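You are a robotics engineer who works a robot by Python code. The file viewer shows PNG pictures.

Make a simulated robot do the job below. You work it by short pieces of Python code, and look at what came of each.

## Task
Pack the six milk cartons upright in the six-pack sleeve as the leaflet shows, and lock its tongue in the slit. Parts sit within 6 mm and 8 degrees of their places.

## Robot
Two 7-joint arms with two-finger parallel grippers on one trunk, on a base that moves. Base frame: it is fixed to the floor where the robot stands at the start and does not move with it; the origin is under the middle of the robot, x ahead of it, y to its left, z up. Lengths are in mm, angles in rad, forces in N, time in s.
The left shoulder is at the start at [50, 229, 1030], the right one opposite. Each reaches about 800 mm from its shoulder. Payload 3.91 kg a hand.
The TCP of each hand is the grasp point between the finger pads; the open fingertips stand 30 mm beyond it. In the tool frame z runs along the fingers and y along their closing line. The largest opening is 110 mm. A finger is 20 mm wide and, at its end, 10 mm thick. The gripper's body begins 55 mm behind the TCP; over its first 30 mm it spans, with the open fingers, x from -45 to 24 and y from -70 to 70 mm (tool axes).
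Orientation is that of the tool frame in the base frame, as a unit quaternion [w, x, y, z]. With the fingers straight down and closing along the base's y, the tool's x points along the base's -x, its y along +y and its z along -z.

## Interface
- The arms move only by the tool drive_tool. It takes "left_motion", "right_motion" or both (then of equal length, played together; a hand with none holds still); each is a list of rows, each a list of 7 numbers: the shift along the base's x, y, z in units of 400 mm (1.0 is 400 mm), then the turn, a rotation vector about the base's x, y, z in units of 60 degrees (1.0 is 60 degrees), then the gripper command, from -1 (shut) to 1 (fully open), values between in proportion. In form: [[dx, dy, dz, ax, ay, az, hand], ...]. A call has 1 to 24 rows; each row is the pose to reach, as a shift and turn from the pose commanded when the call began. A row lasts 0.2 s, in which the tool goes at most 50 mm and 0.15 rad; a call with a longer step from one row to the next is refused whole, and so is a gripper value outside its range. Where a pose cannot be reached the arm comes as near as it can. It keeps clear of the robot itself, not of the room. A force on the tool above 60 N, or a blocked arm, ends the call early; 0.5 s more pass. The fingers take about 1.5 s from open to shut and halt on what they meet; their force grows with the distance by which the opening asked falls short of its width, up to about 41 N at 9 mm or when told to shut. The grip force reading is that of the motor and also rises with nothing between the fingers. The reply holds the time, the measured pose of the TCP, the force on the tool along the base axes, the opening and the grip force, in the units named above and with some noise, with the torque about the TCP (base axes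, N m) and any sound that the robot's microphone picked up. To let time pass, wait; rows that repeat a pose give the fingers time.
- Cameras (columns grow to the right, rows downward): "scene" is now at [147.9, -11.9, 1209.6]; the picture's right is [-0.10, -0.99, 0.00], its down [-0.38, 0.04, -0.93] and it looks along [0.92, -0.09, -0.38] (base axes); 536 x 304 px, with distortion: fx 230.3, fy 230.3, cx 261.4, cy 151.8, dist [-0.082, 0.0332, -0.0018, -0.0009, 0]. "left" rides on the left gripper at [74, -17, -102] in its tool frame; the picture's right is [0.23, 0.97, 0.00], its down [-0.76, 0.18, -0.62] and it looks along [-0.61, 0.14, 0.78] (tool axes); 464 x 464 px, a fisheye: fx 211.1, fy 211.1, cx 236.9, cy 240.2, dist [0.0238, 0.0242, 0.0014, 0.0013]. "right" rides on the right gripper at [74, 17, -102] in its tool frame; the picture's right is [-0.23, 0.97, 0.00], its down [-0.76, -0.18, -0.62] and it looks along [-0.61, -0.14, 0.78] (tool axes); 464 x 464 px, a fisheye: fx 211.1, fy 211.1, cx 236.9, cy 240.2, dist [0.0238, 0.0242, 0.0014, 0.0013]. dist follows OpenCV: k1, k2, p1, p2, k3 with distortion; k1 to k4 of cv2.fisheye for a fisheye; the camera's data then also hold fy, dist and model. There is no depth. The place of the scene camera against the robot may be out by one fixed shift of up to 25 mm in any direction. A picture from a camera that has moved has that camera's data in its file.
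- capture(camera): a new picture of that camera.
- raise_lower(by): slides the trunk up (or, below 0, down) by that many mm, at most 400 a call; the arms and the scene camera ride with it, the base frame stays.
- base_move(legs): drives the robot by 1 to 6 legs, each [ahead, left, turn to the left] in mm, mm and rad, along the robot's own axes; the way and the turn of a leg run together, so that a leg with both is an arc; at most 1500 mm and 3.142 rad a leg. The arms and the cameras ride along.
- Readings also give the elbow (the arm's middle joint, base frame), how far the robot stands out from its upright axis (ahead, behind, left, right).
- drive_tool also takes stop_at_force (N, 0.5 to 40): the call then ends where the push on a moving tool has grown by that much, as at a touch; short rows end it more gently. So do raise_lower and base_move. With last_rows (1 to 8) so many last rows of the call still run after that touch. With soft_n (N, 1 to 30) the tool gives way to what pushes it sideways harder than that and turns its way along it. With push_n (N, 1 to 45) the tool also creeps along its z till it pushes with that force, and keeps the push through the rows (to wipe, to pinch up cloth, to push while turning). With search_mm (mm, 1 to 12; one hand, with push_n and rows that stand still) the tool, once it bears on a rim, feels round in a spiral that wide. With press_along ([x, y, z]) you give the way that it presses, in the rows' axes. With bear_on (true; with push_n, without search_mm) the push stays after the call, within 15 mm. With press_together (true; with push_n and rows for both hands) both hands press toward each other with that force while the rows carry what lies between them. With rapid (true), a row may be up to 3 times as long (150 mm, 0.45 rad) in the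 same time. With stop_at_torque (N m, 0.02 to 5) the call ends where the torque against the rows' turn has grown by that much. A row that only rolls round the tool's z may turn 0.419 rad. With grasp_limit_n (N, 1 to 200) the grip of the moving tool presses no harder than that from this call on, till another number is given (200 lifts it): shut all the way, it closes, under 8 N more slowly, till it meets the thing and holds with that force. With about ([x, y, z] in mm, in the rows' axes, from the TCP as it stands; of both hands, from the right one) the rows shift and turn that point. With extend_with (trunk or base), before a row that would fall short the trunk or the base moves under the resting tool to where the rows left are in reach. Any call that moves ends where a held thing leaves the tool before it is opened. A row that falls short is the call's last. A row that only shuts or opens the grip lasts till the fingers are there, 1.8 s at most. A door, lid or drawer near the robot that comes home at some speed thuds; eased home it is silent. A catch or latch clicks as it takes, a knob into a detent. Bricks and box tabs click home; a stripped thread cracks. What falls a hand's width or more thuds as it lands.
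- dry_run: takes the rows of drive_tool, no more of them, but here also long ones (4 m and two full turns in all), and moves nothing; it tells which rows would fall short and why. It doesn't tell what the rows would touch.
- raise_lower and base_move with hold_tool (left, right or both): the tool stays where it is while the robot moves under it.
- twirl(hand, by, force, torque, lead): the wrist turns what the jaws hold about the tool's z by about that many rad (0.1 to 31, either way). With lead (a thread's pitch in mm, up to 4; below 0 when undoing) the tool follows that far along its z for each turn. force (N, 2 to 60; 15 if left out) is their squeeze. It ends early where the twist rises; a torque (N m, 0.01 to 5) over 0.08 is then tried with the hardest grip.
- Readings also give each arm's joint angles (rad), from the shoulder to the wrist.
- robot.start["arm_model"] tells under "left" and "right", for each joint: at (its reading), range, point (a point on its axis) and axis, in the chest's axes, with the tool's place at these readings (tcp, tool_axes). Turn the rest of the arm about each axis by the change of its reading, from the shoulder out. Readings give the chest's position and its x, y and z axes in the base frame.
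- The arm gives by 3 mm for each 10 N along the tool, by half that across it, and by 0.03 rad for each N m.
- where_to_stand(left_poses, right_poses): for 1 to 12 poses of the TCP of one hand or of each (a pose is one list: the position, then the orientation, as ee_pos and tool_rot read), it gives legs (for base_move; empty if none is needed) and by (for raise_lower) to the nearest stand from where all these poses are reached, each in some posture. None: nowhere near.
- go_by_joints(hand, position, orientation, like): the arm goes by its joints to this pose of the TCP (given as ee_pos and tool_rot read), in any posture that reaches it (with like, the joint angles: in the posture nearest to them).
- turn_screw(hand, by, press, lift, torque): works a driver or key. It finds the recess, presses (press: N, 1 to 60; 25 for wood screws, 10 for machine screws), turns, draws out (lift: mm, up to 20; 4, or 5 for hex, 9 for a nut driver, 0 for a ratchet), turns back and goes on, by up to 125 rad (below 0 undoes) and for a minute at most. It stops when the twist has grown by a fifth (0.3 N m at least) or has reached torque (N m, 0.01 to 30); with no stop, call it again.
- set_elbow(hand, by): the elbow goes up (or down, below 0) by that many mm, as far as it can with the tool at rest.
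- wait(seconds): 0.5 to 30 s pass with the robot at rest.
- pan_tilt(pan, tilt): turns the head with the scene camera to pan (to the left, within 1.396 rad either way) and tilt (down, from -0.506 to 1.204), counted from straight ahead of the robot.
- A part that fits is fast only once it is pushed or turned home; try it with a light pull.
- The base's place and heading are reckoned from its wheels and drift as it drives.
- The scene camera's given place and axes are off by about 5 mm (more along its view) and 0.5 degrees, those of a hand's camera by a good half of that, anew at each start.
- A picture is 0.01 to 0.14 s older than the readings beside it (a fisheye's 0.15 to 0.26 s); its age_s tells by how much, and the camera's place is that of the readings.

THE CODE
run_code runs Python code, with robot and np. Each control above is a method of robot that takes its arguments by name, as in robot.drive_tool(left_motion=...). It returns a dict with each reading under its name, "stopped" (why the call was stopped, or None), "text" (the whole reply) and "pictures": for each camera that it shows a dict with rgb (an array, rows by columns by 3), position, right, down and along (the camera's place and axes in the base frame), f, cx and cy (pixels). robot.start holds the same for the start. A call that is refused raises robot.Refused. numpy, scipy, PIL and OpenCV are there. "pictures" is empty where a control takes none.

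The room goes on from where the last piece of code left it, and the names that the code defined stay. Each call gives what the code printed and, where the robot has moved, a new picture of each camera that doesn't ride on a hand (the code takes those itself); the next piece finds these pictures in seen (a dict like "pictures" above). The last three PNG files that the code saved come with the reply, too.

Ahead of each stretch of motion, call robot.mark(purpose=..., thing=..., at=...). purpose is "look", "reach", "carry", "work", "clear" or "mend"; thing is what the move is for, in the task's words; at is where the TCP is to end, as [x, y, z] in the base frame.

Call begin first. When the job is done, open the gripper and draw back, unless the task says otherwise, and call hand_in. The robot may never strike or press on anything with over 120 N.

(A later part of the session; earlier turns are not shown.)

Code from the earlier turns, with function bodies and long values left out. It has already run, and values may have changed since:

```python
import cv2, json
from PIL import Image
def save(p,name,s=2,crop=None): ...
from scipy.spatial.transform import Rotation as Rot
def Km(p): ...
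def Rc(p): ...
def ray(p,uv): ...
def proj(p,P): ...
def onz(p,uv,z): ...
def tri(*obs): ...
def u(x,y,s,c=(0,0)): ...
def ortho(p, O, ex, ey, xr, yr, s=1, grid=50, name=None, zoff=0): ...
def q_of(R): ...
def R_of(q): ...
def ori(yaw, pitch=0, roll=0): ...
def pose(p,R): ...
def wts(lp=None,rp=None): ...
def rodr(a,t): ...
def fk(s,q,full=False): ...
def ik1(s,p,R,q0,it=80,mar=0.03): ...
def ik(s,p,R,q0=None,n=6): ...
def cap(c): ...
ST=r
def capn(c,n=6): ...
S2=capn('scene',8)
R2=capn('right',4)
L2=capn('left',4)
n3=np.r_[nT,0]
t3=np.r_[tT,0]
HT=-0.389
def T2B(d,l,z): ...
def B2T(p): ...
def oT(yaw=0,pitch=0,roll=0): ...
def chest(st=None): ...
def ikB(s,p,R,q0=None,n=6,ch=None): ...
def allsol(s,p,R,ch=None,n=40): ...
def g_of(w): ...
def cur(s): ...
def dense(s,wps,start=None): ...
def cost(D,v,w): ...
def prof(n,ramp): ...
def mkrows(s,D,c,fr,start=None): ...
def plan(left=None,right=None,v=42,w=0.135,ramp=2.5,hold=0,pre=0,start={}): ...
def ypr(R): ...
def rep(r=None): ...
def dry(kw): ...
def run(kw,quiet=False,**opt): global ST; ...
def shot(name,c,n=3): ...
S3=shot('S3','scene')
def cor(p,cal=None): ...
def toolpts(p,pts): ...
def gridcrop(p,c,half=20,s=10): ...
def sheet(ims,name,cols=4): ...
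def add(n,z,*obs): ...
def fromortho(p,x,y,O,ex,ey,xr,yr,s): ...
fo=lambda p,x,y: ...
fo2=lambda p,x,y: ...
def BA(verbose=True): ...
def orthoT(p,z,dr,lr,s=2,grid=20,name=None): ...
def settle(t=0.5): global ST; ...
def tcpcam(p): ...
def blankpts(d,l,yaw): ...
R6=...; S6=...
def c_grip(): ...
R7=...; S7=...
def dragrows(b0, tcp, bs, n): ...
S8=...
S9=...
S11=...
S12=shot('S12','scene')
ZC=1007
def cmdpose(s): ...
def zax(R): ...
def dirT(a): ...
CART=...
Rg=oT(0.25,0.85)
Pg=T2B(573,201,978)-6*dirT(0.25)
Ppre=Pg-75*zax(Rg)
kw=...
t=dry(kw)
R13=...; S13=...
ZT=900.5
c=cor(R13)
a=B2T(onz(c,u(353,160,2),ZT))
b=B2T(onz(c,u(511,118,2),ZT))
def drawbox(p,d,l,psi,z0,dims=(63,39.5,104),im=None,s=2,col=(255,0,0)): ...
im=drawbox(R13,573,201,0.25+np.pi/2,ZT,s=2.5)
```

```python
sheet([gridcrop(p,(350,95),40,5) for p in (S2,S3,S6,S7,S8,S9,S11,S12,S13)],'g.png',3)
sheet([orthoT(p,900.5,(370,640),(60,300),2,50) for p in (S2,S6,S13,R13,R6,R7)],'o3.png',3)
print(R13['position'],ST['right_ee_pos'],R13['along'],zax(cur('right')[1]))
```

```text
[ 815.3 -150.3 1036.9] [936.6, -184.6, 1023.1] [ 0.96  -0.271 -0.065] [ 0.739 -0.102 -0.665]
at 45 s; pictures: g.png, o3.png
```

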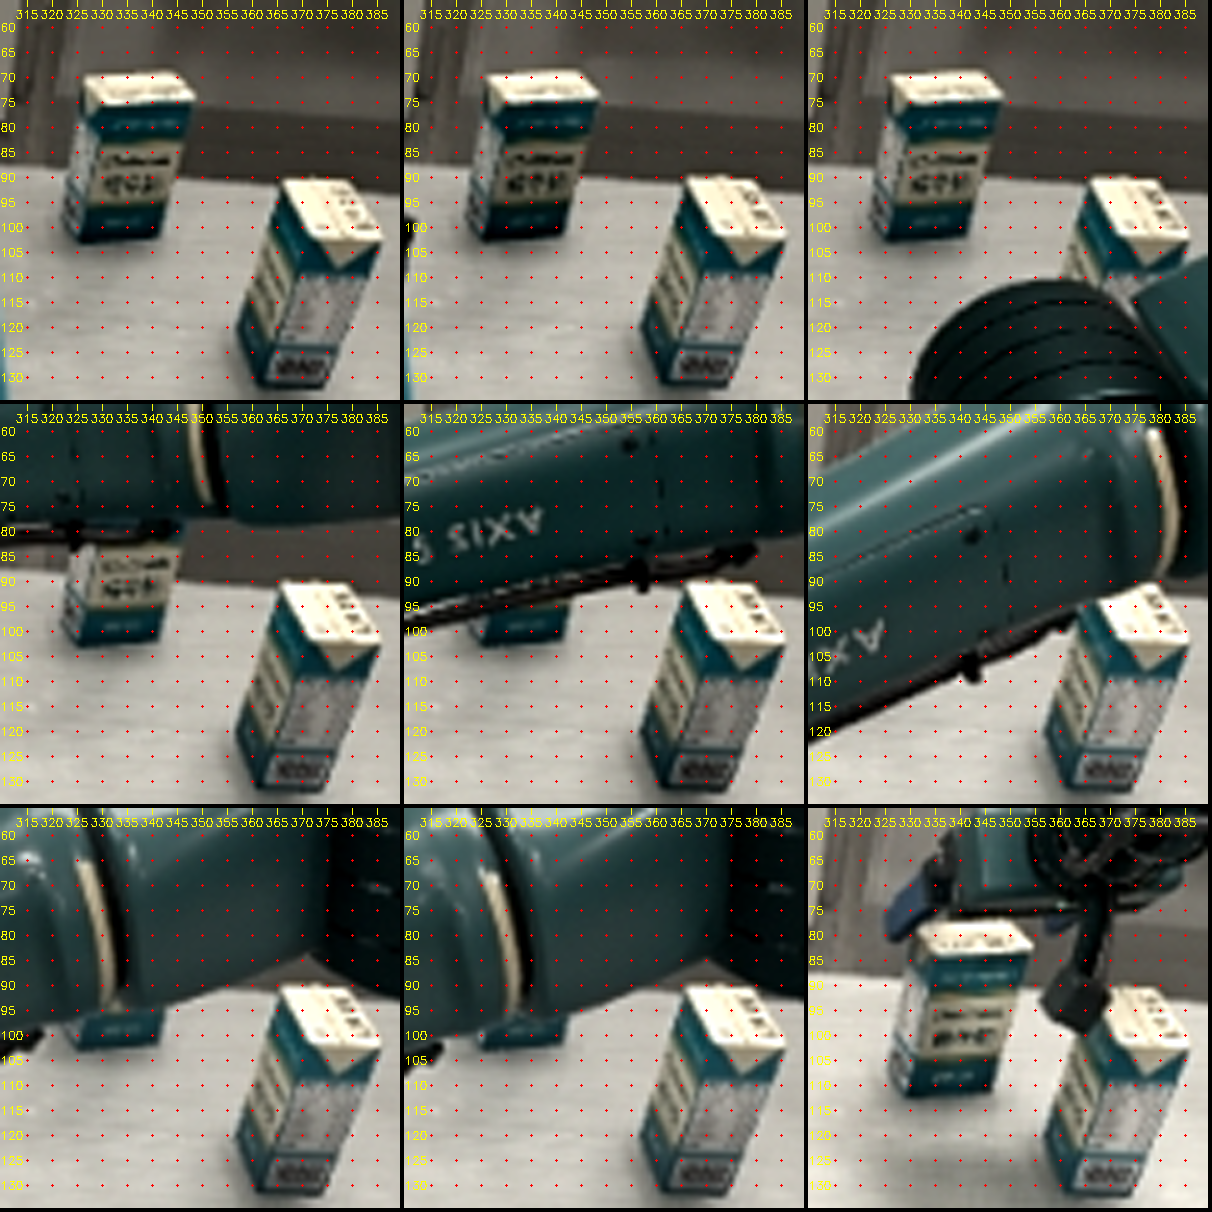

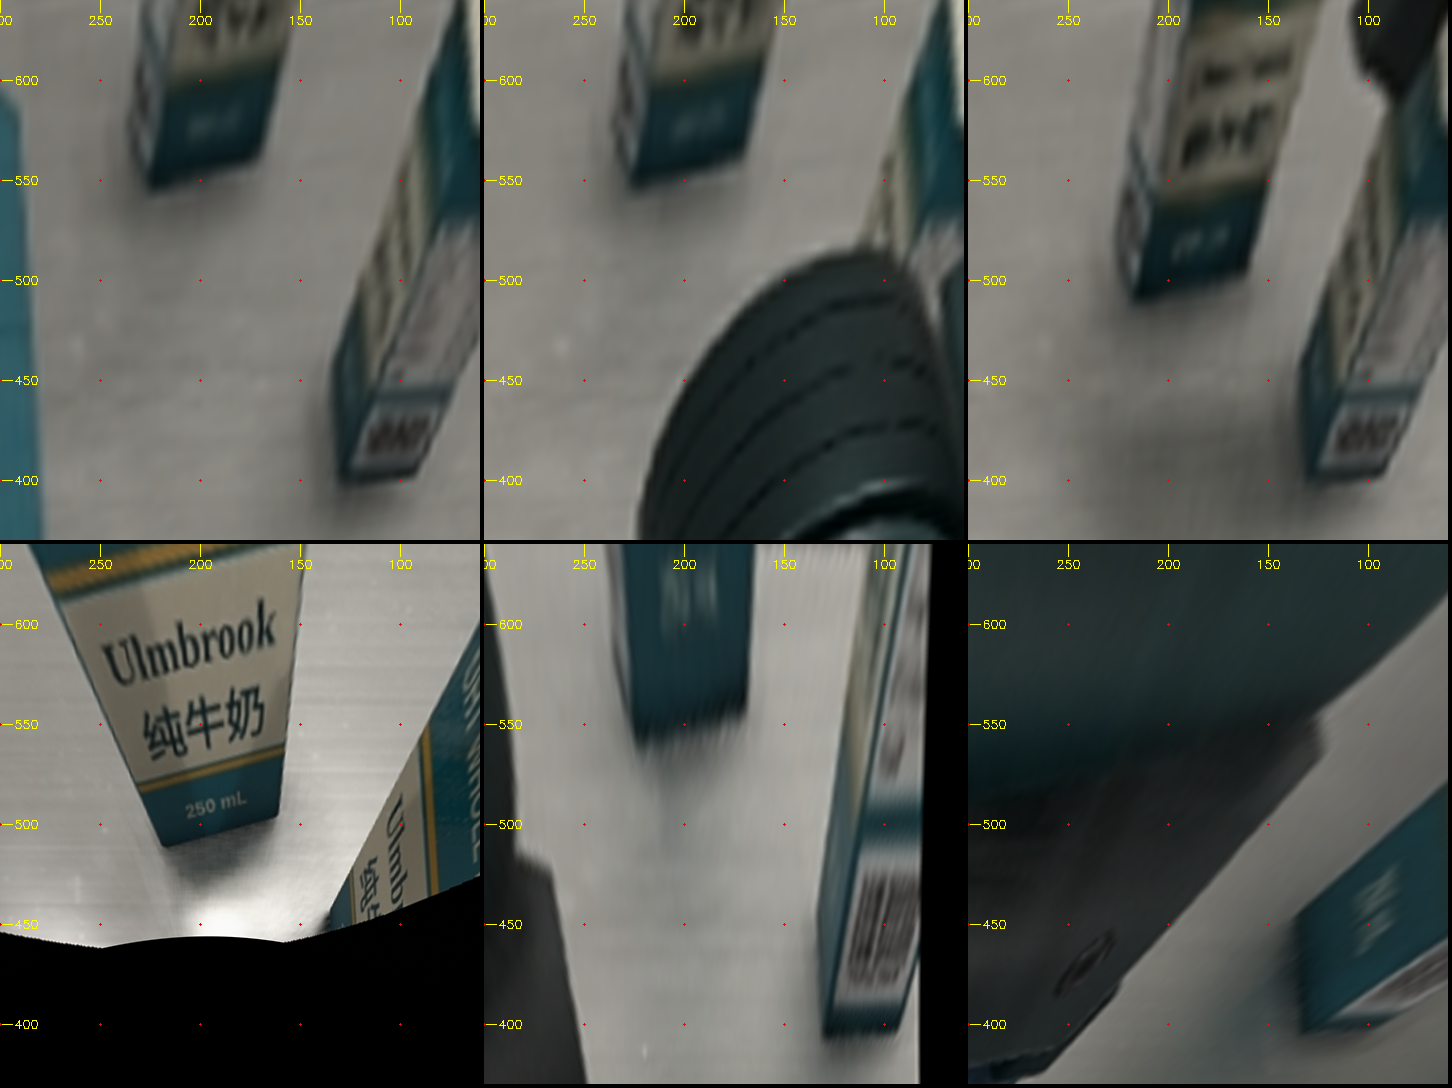

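```python
R13b=cap('right'); print('change',np.abs(R13b['rgb'][40:220,160:310].astype(int)-R13['rgb'][40:220,160:310]).mean())
CART['R4']=(515.3,195.7,0.255)
Rg=oT(0.255,0.6); Pg=T2B(515.3,195.7,981)-3*dirT(0.255)
robot.mark(purpose='reach',thing='milk carton',at=list(Pg))
kw=plan(right=[(T2B(510,193,1012),oT(0.255,0.75),92),(Pg,Rg,84)],v=16,w=0.08)
t=dry(kw)
if 'every row is in reach' in t:
    run(kw); 
    R14=shot('R14','right'); im=drawbox(R14,515.3,195.7,0.255+np.pi/2,ZT,s=2); Image.fromarray(im).save('r.png')
```

```text
change 6.66283950617284
dry 6 rows: every row is in reach
left T [  77.   749.3 1320.2] z [ 0.  0. -1.] y [-0.381  0.925  0.   ] F [ 0.3 -0.2  0.9] w 109.8 gf 0.0 q [ 2.35  0.5  -1.89  0.97 -1.04  2.01 -2.66] elb [-192.  757. 1370.]
right T [514.5 195.6 981.4] z [ 0.543  0.142 -0.828] y [-0.254  0.967 -0.001] F [-0.1  0.5 -0.3] w 84.5 gf 0.2 q [ 1.61  0.74 -1.83  0.88 -1.59  0.84 -2.81] elb [ 137.   45. 1184.]
>> right joints allow a turn about the tool's z of: [5.76, -0.175]
t 46.5 chest [250.8, 250.2, 1179.2]
at 46 s; pictures: scene, r.png
```

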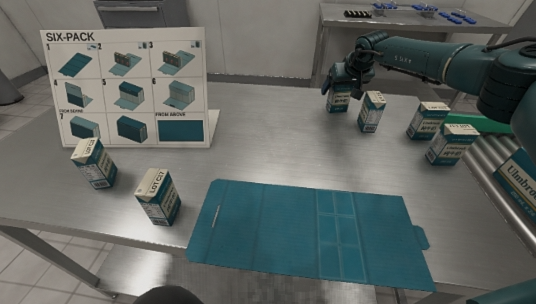

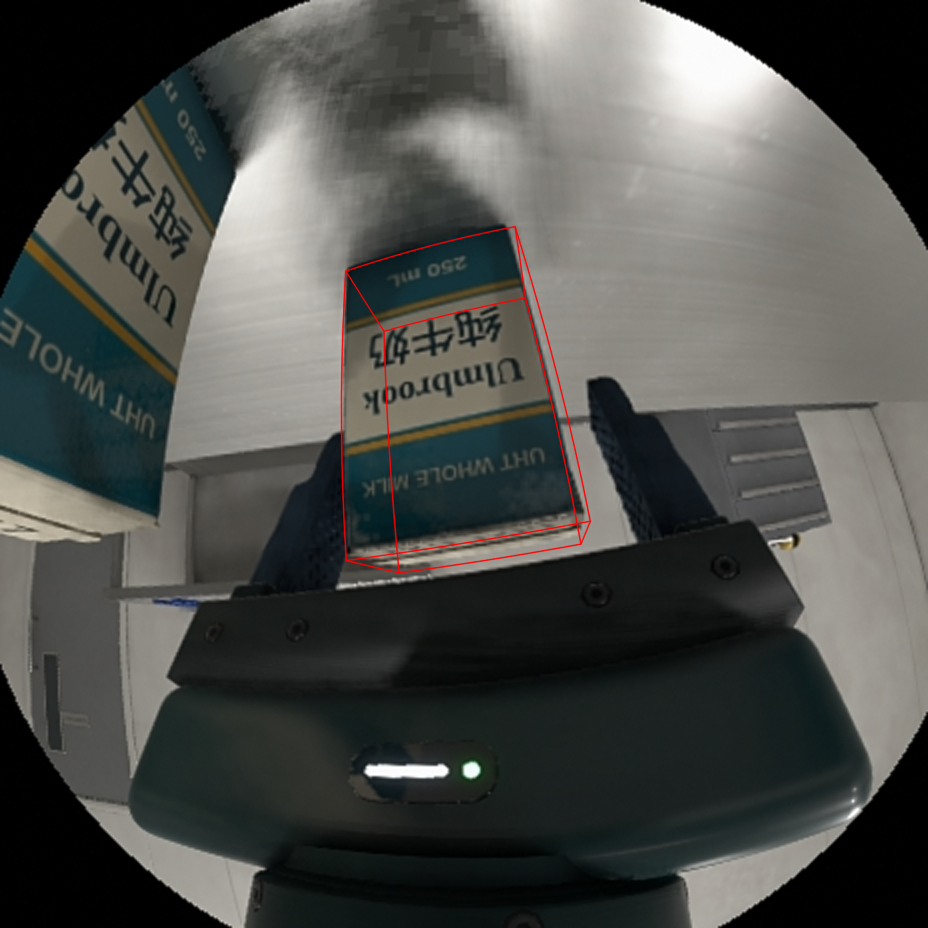

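```python
def grip(s,w,**o):
    return run({s+'_motion':[[0,0,0,0,0,0,g_of(w)]]},**o)
grip('right',0,grasp_limit_n=18); settle(); rep()
R15=shot('R15','right'); im=drawbox(R15,515.3,195.7,0.255+np.pi/2,ZT,s=2); Image.fromarray(im).save('r.png')
chS=(T2B(-288,276,1179.3),Rot.from_euler('z',HT).as_matrix())
for nm,P,R in (('R4',T2B(73,249,982),oT(1.571,0.6)),('R4-',T2B(73,255,982),oT(-1.571,0.6)),('R2pick',T2B(402,-38,981),oT(0.09,0.5)),('R1pick',T2B(306,-57,1005),oT(1.66,0)),('R1place',T2B(10,198,1005),oT(0,0))):
    a=allsol('right',P,R,chS,60); a=a[np.argsort(a[:,-1])]; a=a[a[:,0]>0.3]; print(nm); print(a[::max(1,len(a)//8)].round(2))
```

```text
left T [  76.9  749.2 1320.2] z [ 0.  0. -1.] y [-0.381  0.925  0.   ] F [ 1.  -0.3  0.5] w 109.8 gf 0.1 q [ 2.35  0.5  -1.89  0.97 -1.04  2.01 -2.66] elb [-192.  757. 1370.]
right T [512.6 195.3 981.4] z [ 0.543  0.142 -0.828] y [-0.254  0.967 -0.001] F [-0.7 -0.7 -0.6] w 63.1 gf 16.8 q [ 1.61  0.75 -1.83  0.88 -1.59  0.84 -2.81] elb [ 141.   42. 1183.]
>> right joints allow a turn about the tool's z of: [5.76, -0.175]
t 48.0 chest [250.7, 250.1, 1179.2]
left T [  76.9  749.2 1320.2] z [ 0.  0. -1.] y [-0.381  0.925  0.   ] F [ 0.  -0.6  0.4] w 109.8 gf 0.0 q [ 2.35  0.5  -1.89  0.97 -1.04  2.01 -2.66] elb [-192.  757. 1370.]
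right T [512.7 195.3 981.4] z [ 0.543  0.142 -0.828] y [-0.254  0.967 -0.001] F [-0.4  1.   0. ] w 63.1 gf 16.5 q [ 1.61  0.75 -1.83  0.88 -1.59  0.84 -2.81] elb [ 141.   42. 1183.]
t 48.5 chest [250.7, 250.1, 1179.2]
R4
[[   0.52    0.23   -0.5     2.14    1.05   -1.91   -0.46  324.9  -147.17  924.64]
 [   0.62    0.38   -0.63    2.14    1.17   -1.74   -0.38  323.91 -193.24  951.2 ]
 [   0.68    0.44   -0.7     2.14    1.21   -1.67   -0.35  324.02 -211.24  965.44]
 [   0.85    0.59   -0.91    2.14   -1.81    1.46    2.86  325.9  -254.28 1013.08]
 [   1.42    0.75   -1.55    2.14    1.56   -0.97   -0.22  337.89 -300.54 1144.24]
 [   2.      0.6    -2.2     2.14    1.9    -0.49   -0.33  357.65 -271.52 1279.64]
 [   2.16    0.48   -2.39    2.14    2.19   -0.33   -0.55  365.86 -242.13 1323.27]
 [   2.24    0.4    -2.48    2.14   -0.63    0.25    2.32  370.75 -220.44 1346.11]]
R4-
[[   1.63   -0.     -1.76    1.64   -1.48    1.98    0.07  486.69 -127.2  1195.17]
 [   1.63   -0.     -1.76    1.64   -1.48    1.98    0.07  486.72 -127.1  1195.38]
 [   1.64   -0.     -1.76    1.64   -1.48    1.97    0.07  486.72 -126.94 1196.22]
 [   1.64   -0.     -1.77    1.64   -1.48    1.97    0.07  486.73 -126.77 1196.98]
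 [   1.65   -0.     -1.78    1.64   -1.46    1.96    0.07  486.76 -125.91 1200.95]
 [   2.2    -0.29   -2.31    1.64    2.24   -1.38    2.97  458.34  -26.78 1340.29]
 [   2.24   -0.32   -2.34    1.64   -0.84    1.34   -0.2   453.74  -14.52 1347.09]
 [   2.26   -0.34   -2.36    1.64    2.33   -1.31    2.92  451.22   -7.75 1350.28]
 [   2.29   -0.37   -2.39    1.64    2.38   -1.28    2.89  447.17    2.79 1354.72]
 [   2.29   -0.37   -2.39    1.64   -0.77    1.28   -0.26  447.03    2.84 1354.92]]
R2pick
[[   1.06    0.38   -0.38    0.97    0.56   -1.44   -0.    396.11 -226.9  1054.3 ]
 [   1.2    -0.2     0.86    0.97   -0.6    -1.43   -0.62  479.66  -95.86 1081.53]
 [   1.22    0.56   -0.89    0.97   -2.18    1.28   -2.97  374.6  -266.09 1096.83]
 [   1.36    0.62   -1.23    0.97    1.19   -1.16    0.24  368.52 -279.46 1129.93]
 [   1.6     0.64   -1.76    0.97    1.55   -0.96    0.28  369.55 -283.53 1182.98]
 [   1.78    0.58   -2.17    0.98    1.88   -0.8     0.26  378.94 -272.65 1224.5 ]
 [   1.86    0.52   -2.37    0.97    2.07   -0.72    0.21  386.71 -262.28 1242.93]
 [   1.86   -0.16    2.39    0.97    1.25    0.79    2.29  483.4  -108.32 1253.87]]
R1pick
[[   1.19    0.5    -0.59    1.01   -2.33    1.97    1.65  384.43 -256.03 1090.91]
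 [   1.26   -0.17    0.8     1.      2.27    1.95    0.91  481.84 -106.48 1097.11]
 [   1.22    0.53   -0.69    1.      0.9    -1.94   -1.45  379.51 -263.2  1099.57]
 [   1.34   -0.23    1.      1.      2.06    1.86    0.85  490.74  -91.63 1118.99]
 [   1.51    0.68   -1.37    1.      1.44   -1.67   -1.34  360.02 -289.59 1166.58]
 [   1.82    0.64   -2.05    1.     -1.22    1.41    1.77  362.52 -282.25 1234.98]
 [   1.96    0.55   -2.4     1.     -0.94    1.28    1.7   372.78 -264.77 1269.23]
 [   2.01    0.5    -2.53    1.     -0.81    1.23    1.66  378.69 -255.07 1281.38]]
R1place
[[   1.18    0.48   -1.14    2.28    1.45   -1.98    1.71  390.82 -245.17 1078.53]
 [   1.18    0.48   -1.14    2.28   -1.69    1.97   -1.43  390.82 -245.73 1079.74]
 [   1.19    0.48   -1.15    2.28    1.46   -1.96    1.71  390.9  -247.05 1082.86]
 [   1.2     0.48   -1.16    2.28   -1.68    1.96   -1.43  390.89 -247.52 1083.91]
 [   1.2     0.48   -1.16    2.28    1.46   -1.95    1.71  390.88 -247.9  1084.74]
 [   1.2     0.48   -1.16    2.28    1.46   -1.95    1.71  390.92 -247.9  1084.84]
 [   1.25    0.5    -1.2     2.28    1.48   -1.91    1.71  390.97 -252.71 1097.04]
 [   1.36    0.53   -1.31    2.28    1.53   -1.81    1.72  390.82 -261.31 1125.55]
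 [   1.42    0.54   -1.36    2.28   -1.59    1.75   -1.42  390.46 -264.69 1141.33]
 [   1.86    0.54   -1.79    2.28    1.72   -1.36    1.7   383.67 -261.64 1253.59]
 [   1.89    0.54   -1.81    2.28    1.73   -1.34    1.69  383.2  -259.77 1260.35]
 [   2.41    0.28   -2.3     2.28    2.07   -0.81    1.49  362.31 -174.78 1394.3 ]
 [   2.47    0.22   -2.36    2.28   -0.99    0.74   -1.72  358.26 -154.8  1409.62]]
at 49 s; pictures: scene, r.png
```

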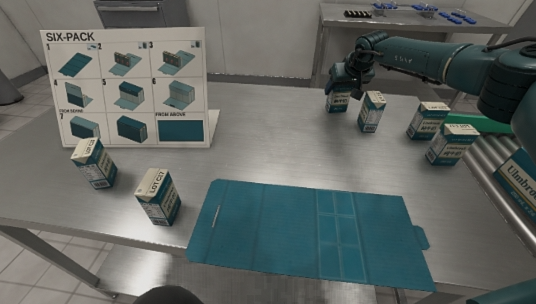

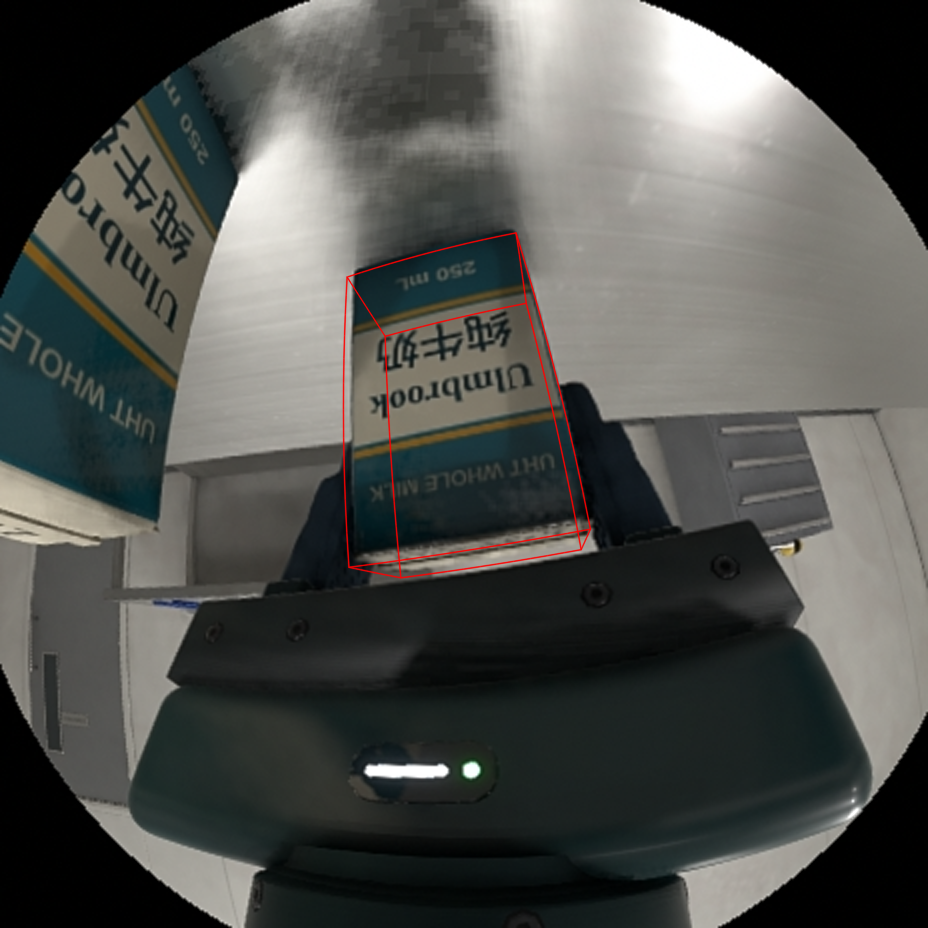

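```python
def held(s,d,l,psi,z0):
    p,R=cur(s); return dict(o=R.inv().apply(T2B(d,l,z0)-p),R=R.inv()*Rot.from_euler('z',HT+psi))
HR=held('right',515.3,196.5,0.255+np.pi/2,ZT); print(HR['o'])
hov=np.array([-288,326])+np.array([[np.cos(.385),-np.sin(.385)],[np.sin(.385),np.cos(.385)]])@[361,-21]
robot.mark(purpose='carry',thing='milk carton',at=list(T2B(73,255,983)))
kw=plan(right=[(T2B(505,200,1015),oT(0.25,0.6),0),(T2B(330,300,1060),oT(-0.3,0.6),0),(T2B(*hov,1035),oT(-1.571+0.385,0.6),0)])
t=dry(kw)
if 'every row is in reach' in t:
    run(kw); R16=shot('R16','right'); save(R16,'r.png',2)
```

```text
[43.113  0.611 68.511]
dry 16 rows: every row is in reach
left T [  77.   749.1 1320.1] z [ 0.  0. -1.] y [-0.381  0.925  0.   ] F [-0.   0.1  0.1] w 109.8 gf 0.1 q [ 2.35  0.5  -1.89  0.97 -1.04  2.02 -2.66] elb [-192.  757. 1370.]
right T [  51.7  443.3 1032.9] z [ 0.214 -0.529 -0.821] y [ 0.927  0.375 -0.   ] F [-0.2  0.2 -3. ] w 63.1 gf 16.6 q [ 2.   -0.06 -1.95  1.65 -1.16  1.77 -0.03] elb [  92.  272. 1299.]
>> right joints allow a turn about the tool's z of: [3.142, -2.967]
t 52.1 chest [251.0, 249.3, 1178.6]
at 52 s; pictures: scene, r.png
```

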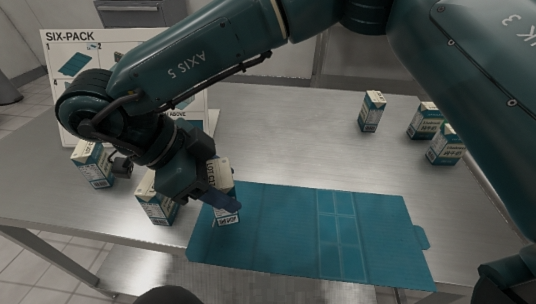

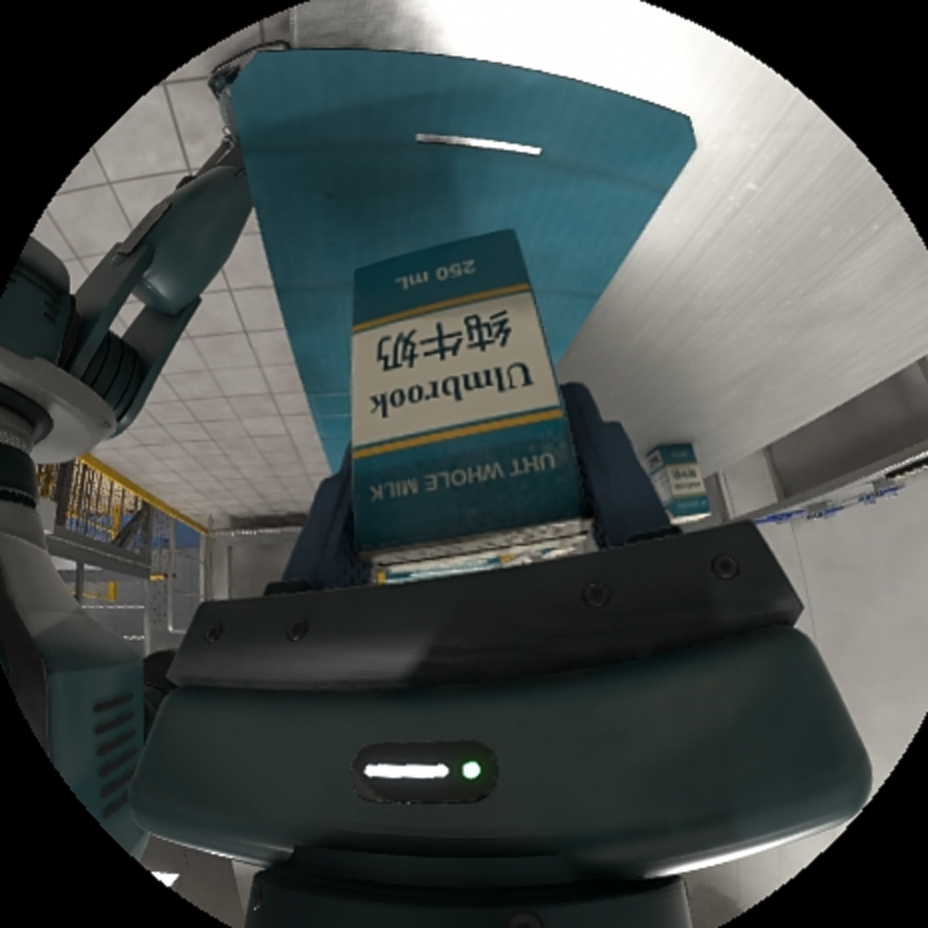

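```python
ST=robot.base_move(legs=[[-10,-49,-0.385]]); print(ST['robot x, y, heading'],B2T([*ST['robot x, y, heading'][:2],0]),ST['stopped'])
ST=robot.pan_tilt(pan=0.0,tilt=0.85); rep(); print(ST['chest axes'])
R17=shot('R17','right'); S17=shot('S17','scene'); L17=shot('L17','left'); save(R17,'r.png',2)
orthoT(R17,902,(-50,200),(130,430),3.5,20,'o.png'); orthoT(S17,902,(-60,520),(-120,830),1.5,50,'o2.png')
```

```text
[232.9, 205.3, -0.386] [-289.363  278.292    0.   ] None
left T [ 210.4  529.5 1320. ] z [ 0.  0. -1.] y [0.001 1.    0.   ] F [ 0.5 -0.7 -0.1] w 109.8 gf 0.0 q [ 2.35  0.5  -1.89  0.97 -1.04  2.02 -2.66] elb [ -36.  638. 1372.]
right T [  72.3  254.4 1033.5] z [-0.    -0.568 -0.823] y [ 1.    -0.001  0.001] F [-0.1 -0.4 -3. ] w 63.1 gf 16.2 q [ 2.   -0.06 -1.95  1.65 -1.16  1.77 -0.03] elb [  44.   85. 1299.]
t 54.9 chest [232.1, 202.9, 1178.6]
[[0.9248, -0.3804, -0.0002], [0.3804, 0.9248, 0.0], [0.0002, -0.0001, 1.0]]
at 55 s; pictures: scene, r.png, o.png, o2.png
```

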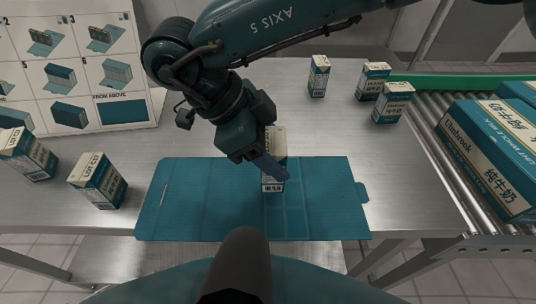

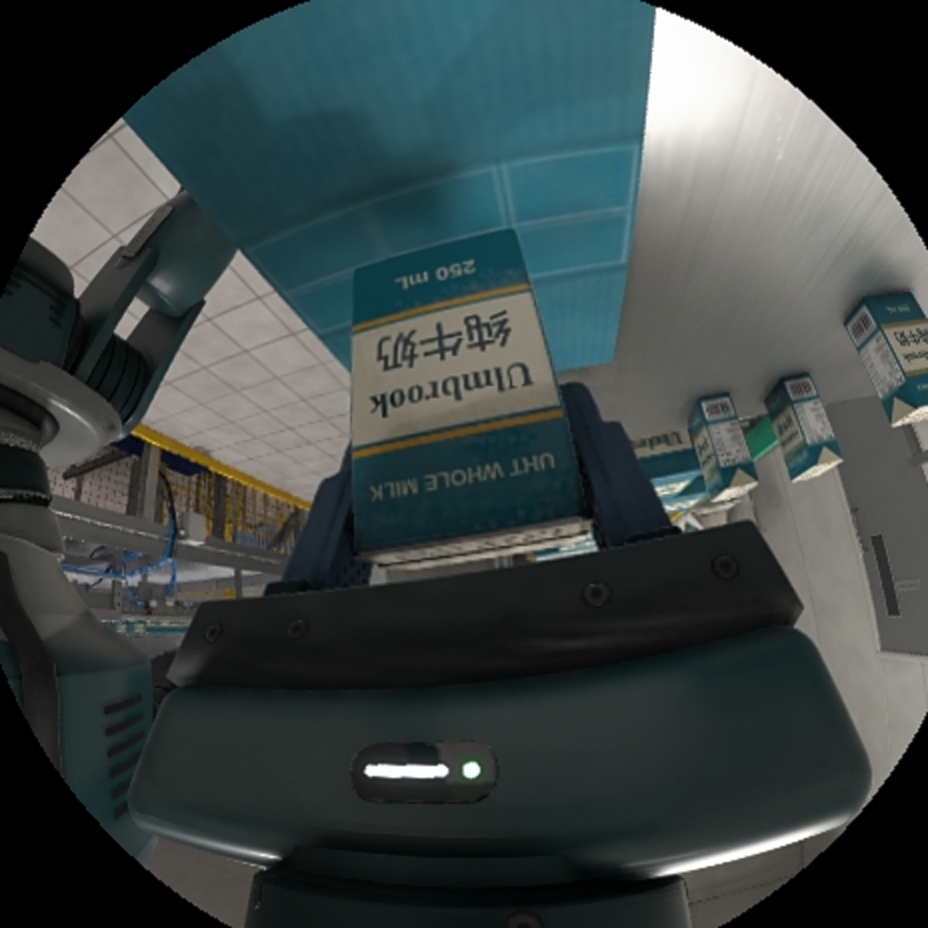

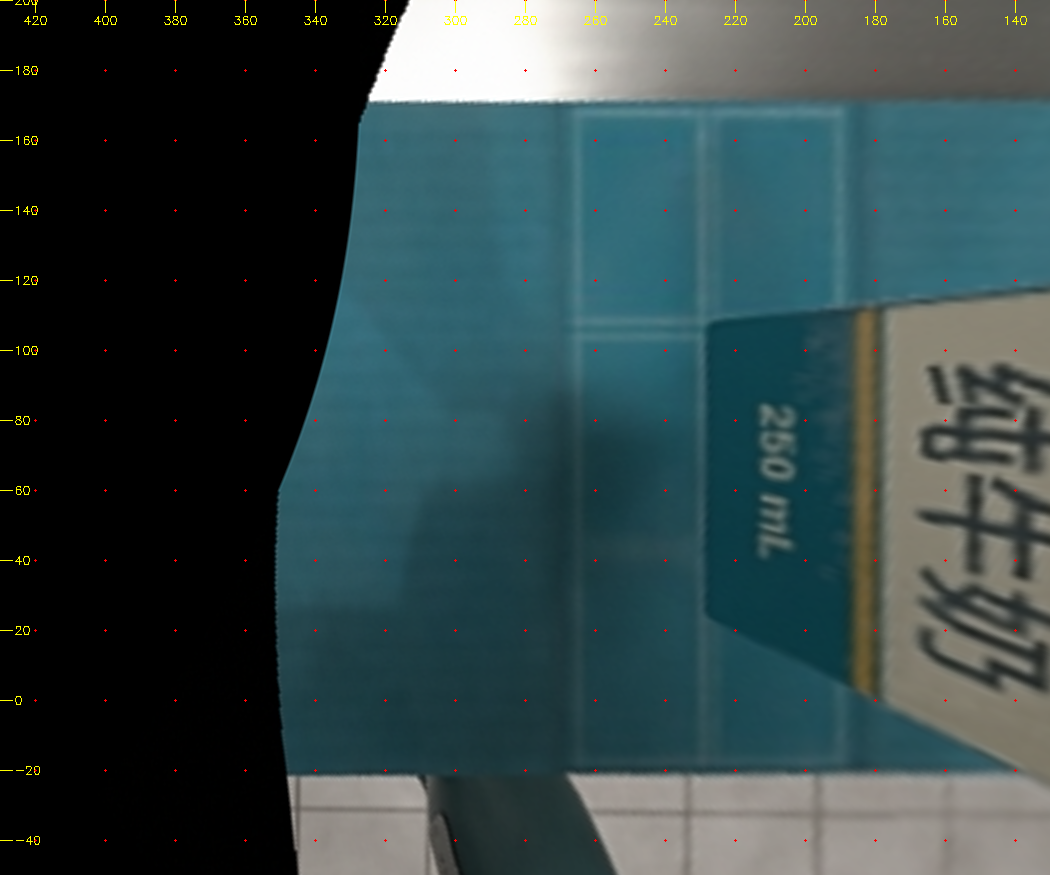

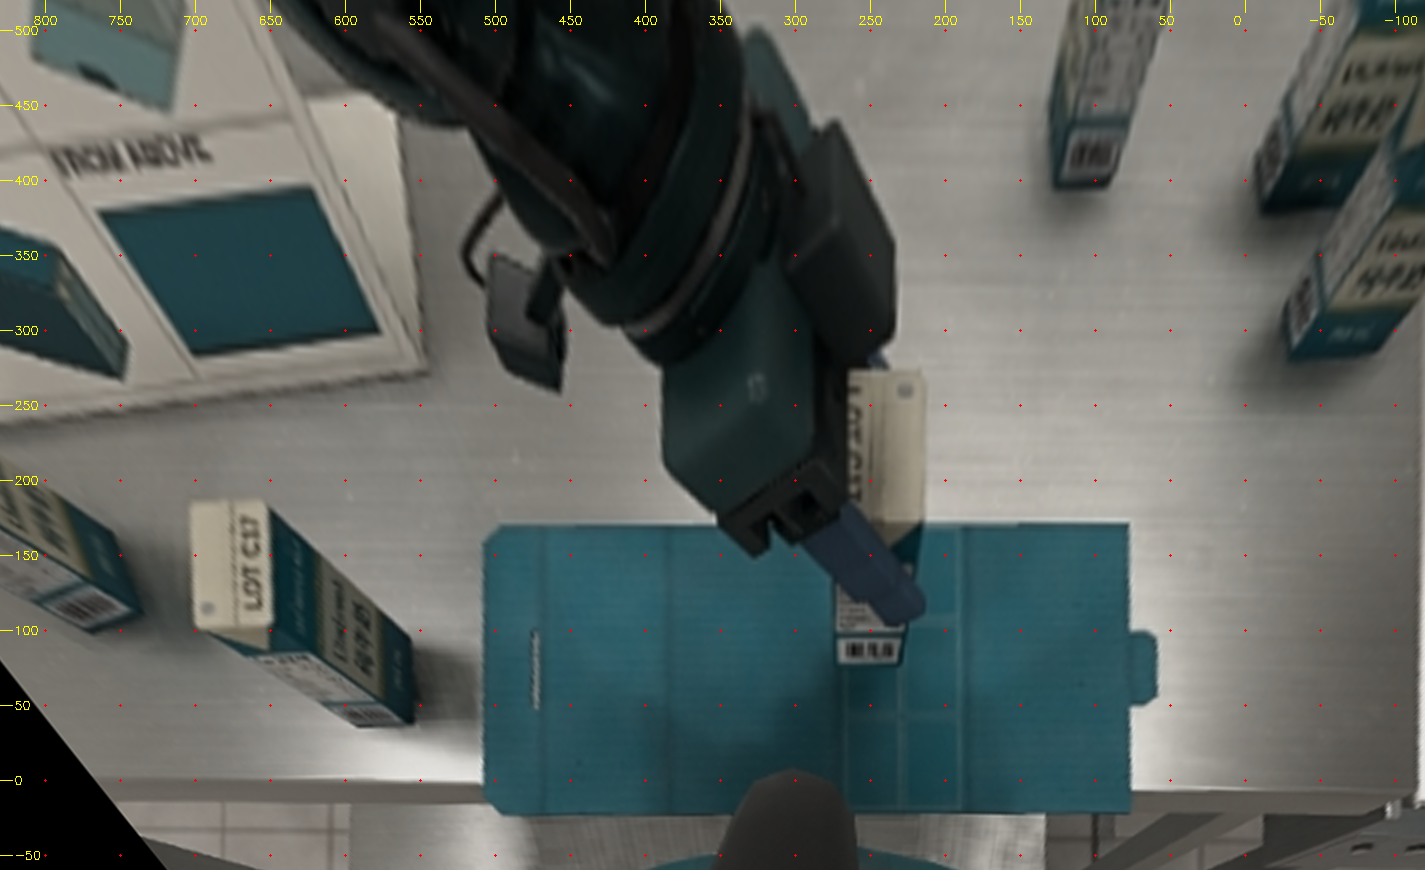

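```python
def meas(s,p=None):
    # blend of the TCP reading and the camera's given place
    p=p or dict(cap(s),cam=s); a,R=cur(s); off={'left':[73.3,-16,-102.3],'right':[73.3,17.3,-102.3]}[s]
    return (a+p['position']-R.apply(off))/2,R
c=cor(R17); P17,_=meas('right',R17); print(B2T(P17),B2T(meas('right',R17)[0]-cur('right')[0]+T2B(0,0,0)))
zb=P17[2]-(981.4-ZT)
e1=B2T(onz(c,u(356,268,2),zb)); e2=B2T(onz(c,u(514,229,2),zb)); print(zb,e1,e2,(e1+e2)/2)
c15=cor(R15); print(B2T(onz(c15,u(356,268,2),ZT)),B2T(onz(c15,u(514,229,2),ZT)),B2T(R15['position']),B2T(R17['position']))
```

```text
[  72.547  254.055 1033.439] [ 0.22  -0.327 -0.061]
952.5390049280801 [ 45.563 271.47  952.539] [103.727 270.228 952.539] [ 74.645 270.849 952.539]
[500.417 164.365 900.5  ] [486.7   220.442 900.5  ] [ 393.63   182.143 1023.9  ] [  90.195  372.157 1075.9  ]
at 55 s; pictures: none, as the robot has not moved
```

```python
p,R=cur('right'); Pd=p+1.0*n3-3.0*t3; Pd[2]=p[2]-(1033.4-987)
run(plan(right=[(Pd,oT(-1.571,0.598),0)],v=18,hold=1))
R18=shot('R18','right'); S18=shot('S18','scene')
orthoT(R18,902,(-40,190),(170,330),4.5,10,'o.png')
P,_=meas('right',R18); im=drawbox(S18,75,247.5,0,902+P[2]-982.9,s=6); Image.fromarray(im[600:1400,1200:2100]).save('s.png'); print(B2T(P))
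```

```text
left T [ 210.4  529.5 1320. ] z [ 0.  0. -1.] y [0.001 1.    0.   ] F [ 0.2 -0.  -0.6] w 109.8 gf 0.1 q [ 2.35  0.5  -1.89  0.97 -1.04  2.02 -2.66] elb [ -36.  638. 1372.]
right T [ 74.  251.7 988.6] z [ 0.001 -0.564 -0.826] y [ 1.    -0.001  0.001] F [ 0.4  0.6 -2.3] w 63.1 gf 16.4 q [ 1.92 -0.07 -2.02  1.65 -1.23  1.7  -0.  ] elb [  51.   88. 1273.]
>> right joints allow a turn about the tool's z of: [3.142, -2.967]
t 56.3 chest [232.1, 202.9, 1178.6]
[ 73.865 251.326 988.286]
at 56 s; pictures: scene, o.png, s.png
```

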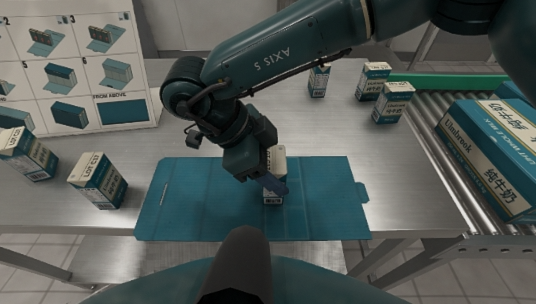

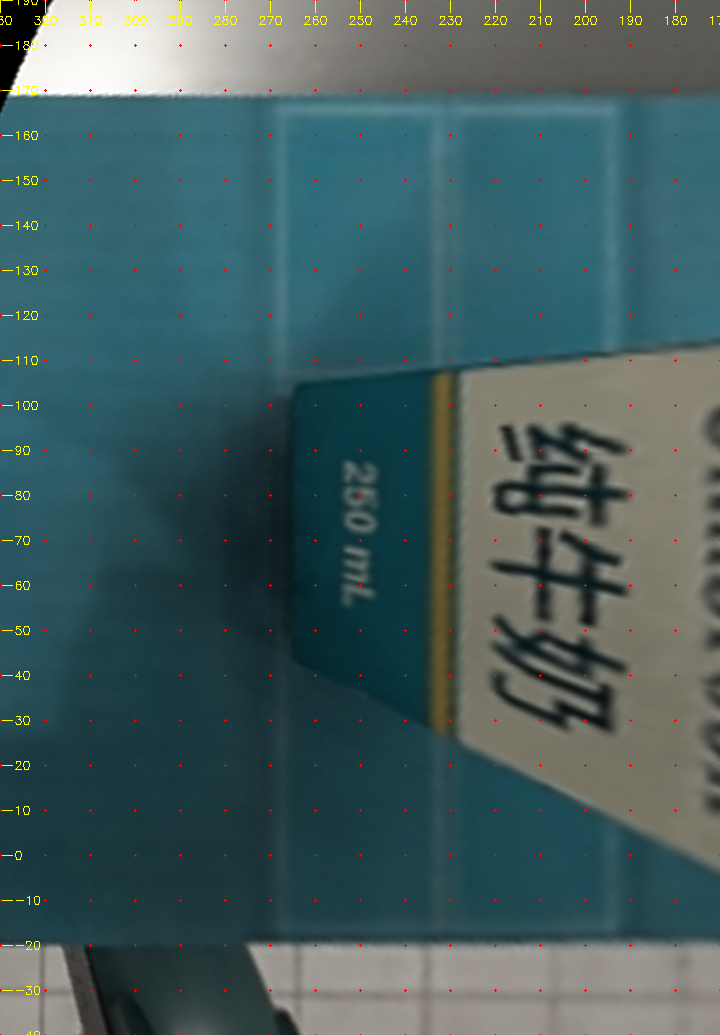

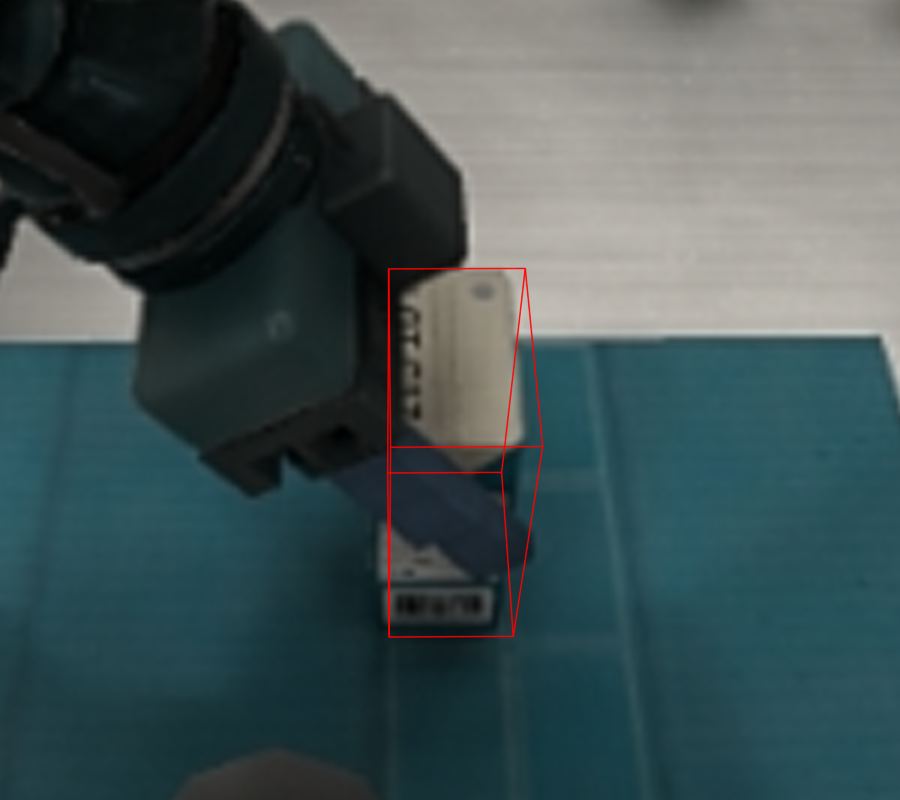

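```python
p,R=cur('right')
run(plan(right=[(p-2.5*t3+[0,0,-2.5],R,0),(p-2.5*t3+[0,0,-10],R,0)],v=1.6,ramp=0),stop_at_force=4); settle(); print(ST['right_contact_force'])
R19=shot('R19','right'); S19=shot('S19','scene')
orthoT(R19,902,(-40,190),(170,330),4.5,10,'o.png')
P,_=meas('right',R19); im=drawbox(S19,75,247.5,0,902,s=6); Image.fromarray(im[600:1400,1200:2100]).save('s.png'); print(B2T(P))
```

```text
STOPPED: stopped in row 6 (right hand): the force on the tool changed by as much as was asked; the commanded pose now lies on the row's line, as far along as the tool got
left T [ 210.3  529.6 1320. ] z [ 0.    -0.002 -1.   ] y [ 0.001  1.    -0.002] F [ 0.1 -0.8 -0.2] w 109.8 gf 0.0 q [ 2.35  0.5  -1.89  0.97 -1.04  2.02 -2.66] elb [ -33.  638. 1372.]
right T [ 73.1 248.6 983.4] z [ 0.001 -0.564 -0.826] y [ 1.    -0.001  0.001] F [-0.8 -0.1 -1.9] w 63.1 gf 16.8 q [ 1.91 -0.07 -2.02  1.66 -1.24  1.69  0.  ] elb [  55.   84. 1271.]
>> right joints allow a turn about the tool's z of: [3.142, -2.967]
>> stopped in row 6 (right hand): the force on the tool changed by as much as was asked; the commanded pose now lies on the row's line, as far along as the tool got
t 58.0 chest [232.0, 202.9, 1178.5]
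[-0.8, 0.2, -3.1]
[ 72.808 250.083 984.136]
at 59 s; pictures: scene, o.png, s.png
```

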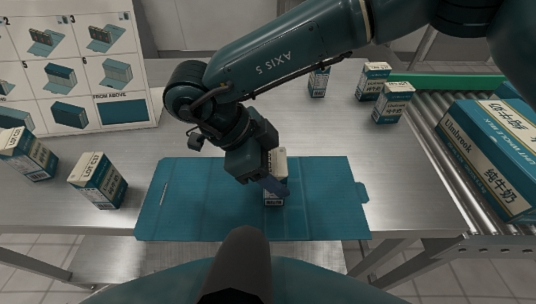

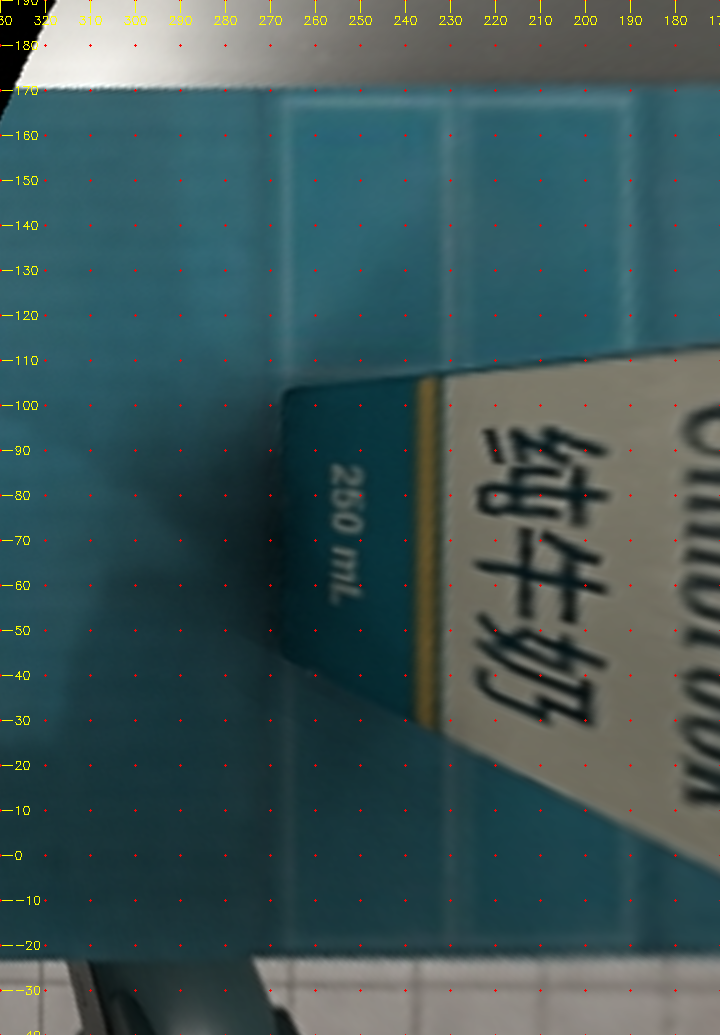

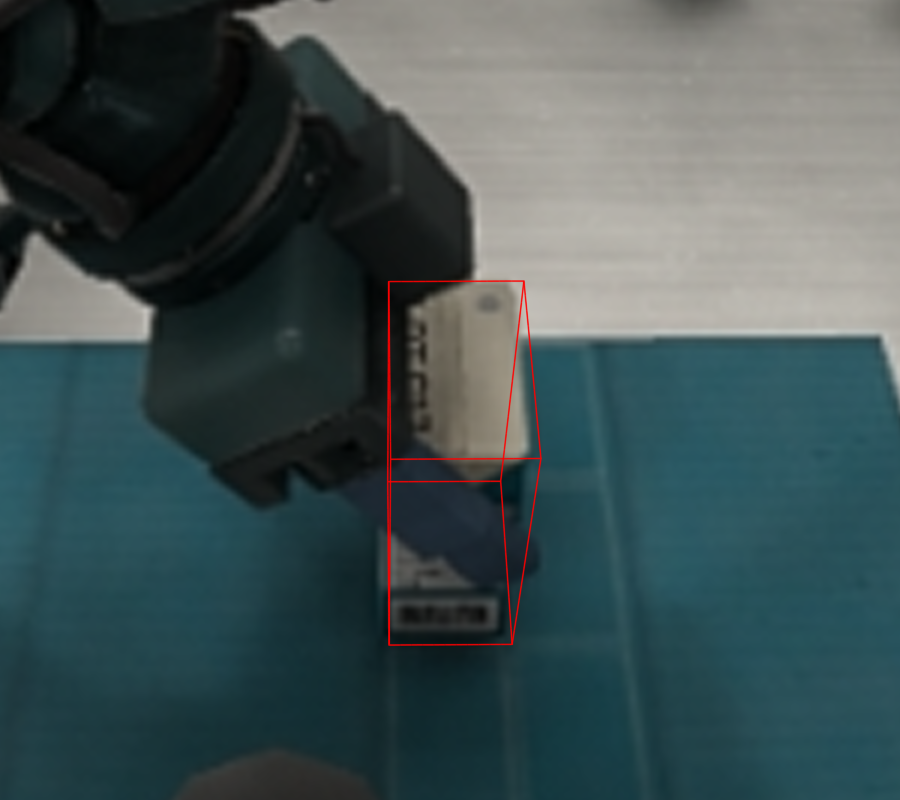

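```python
p,R=cur('right')
robot.mark(purpose='clear',thing='milk carton',at=list(p+[0,0,60]))
run(dict(right_motion=[[*((-0.7*t3+[0,0,-1.3])/400),0,0,0,-1.],[*((-0.7*t3+[0,0,-1.3])/400),0,0,0,g_of(82)]]),quiet=True); print(ST['right_width'],ST['right_contact_force'])
p,R=cur('right')
Rg2=oT(0.09,0.5); Pg2=T2B(405,-38,989.5)+4*dirT(0.09); Ppre2=Pg2-70*zax(Rg2)
PL=T2B(65.5,577,1065)
robot.mark(purpose='reach',thing='milk carton',at=list(PL))
kw=plan(right=[(p-22*zax(R)+[0,0,45],R,84),(T2B(220,110,1090),oT(-0.7,0.5),90),(Ppre2,Rg2,92)],left=[(T2B(110,570,1200),oT(0.02),90),(PL,oT(0.03),70)])
t=dry(kw)
if 'every row is in reach' in t:
    run(kw); settle()
    R20=shot('R20','right'); L20=shot('L20','left'); S20=shot('S20','scene')
    Image.fromarray(drawbox(R20,405,-38,0.09+np.pi/2,ZT)).save('r.png'); Image.fromarray(drawbox(L20,65.5,577,0.03,ZT)).save('l.png'); Image.fromarray(drawbox(S20,75,247.5,0,902,s=6)[600:1400,1200:2100]).save('s.png')
```

```text
82.1 [0.2, -0.4, 0.1]
dry 16 rows: every row is in reach
left T [  65.3  577.1 1065.6] z [-0.002  0.002 -1.   ] y [-0.029  1.     0.002] F [ 1.  -0.3  0. ] w 70.1 gf 0.1 q [ 2.24  1.25 -2.05  2.16 -1.32  1.6  -2.24] elb [-143.  793. 1243.]
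right T [ 375.3  -42.3 1051.4] z [ 0.475  0.042 -0.879] y [-0.088  0.996 -0.   ] F [-0.1 -0.  -0.2] w 91.9 gf 0.2 q [ 1.83  0.72 -1.91  1.14 -1.48  1.03 -2.81] elb [   1. -143. 1236.]
>> left joints allow a turn about the tool's z of: [0.698, -5.236]
>> right joints allow a turn about the tool's z of: [5.934, -0.175]
t 62.9 chest [231.4, 203.8, 1180.3]
at 63 s; pictures: scene, r.png, l.png, s.png
```

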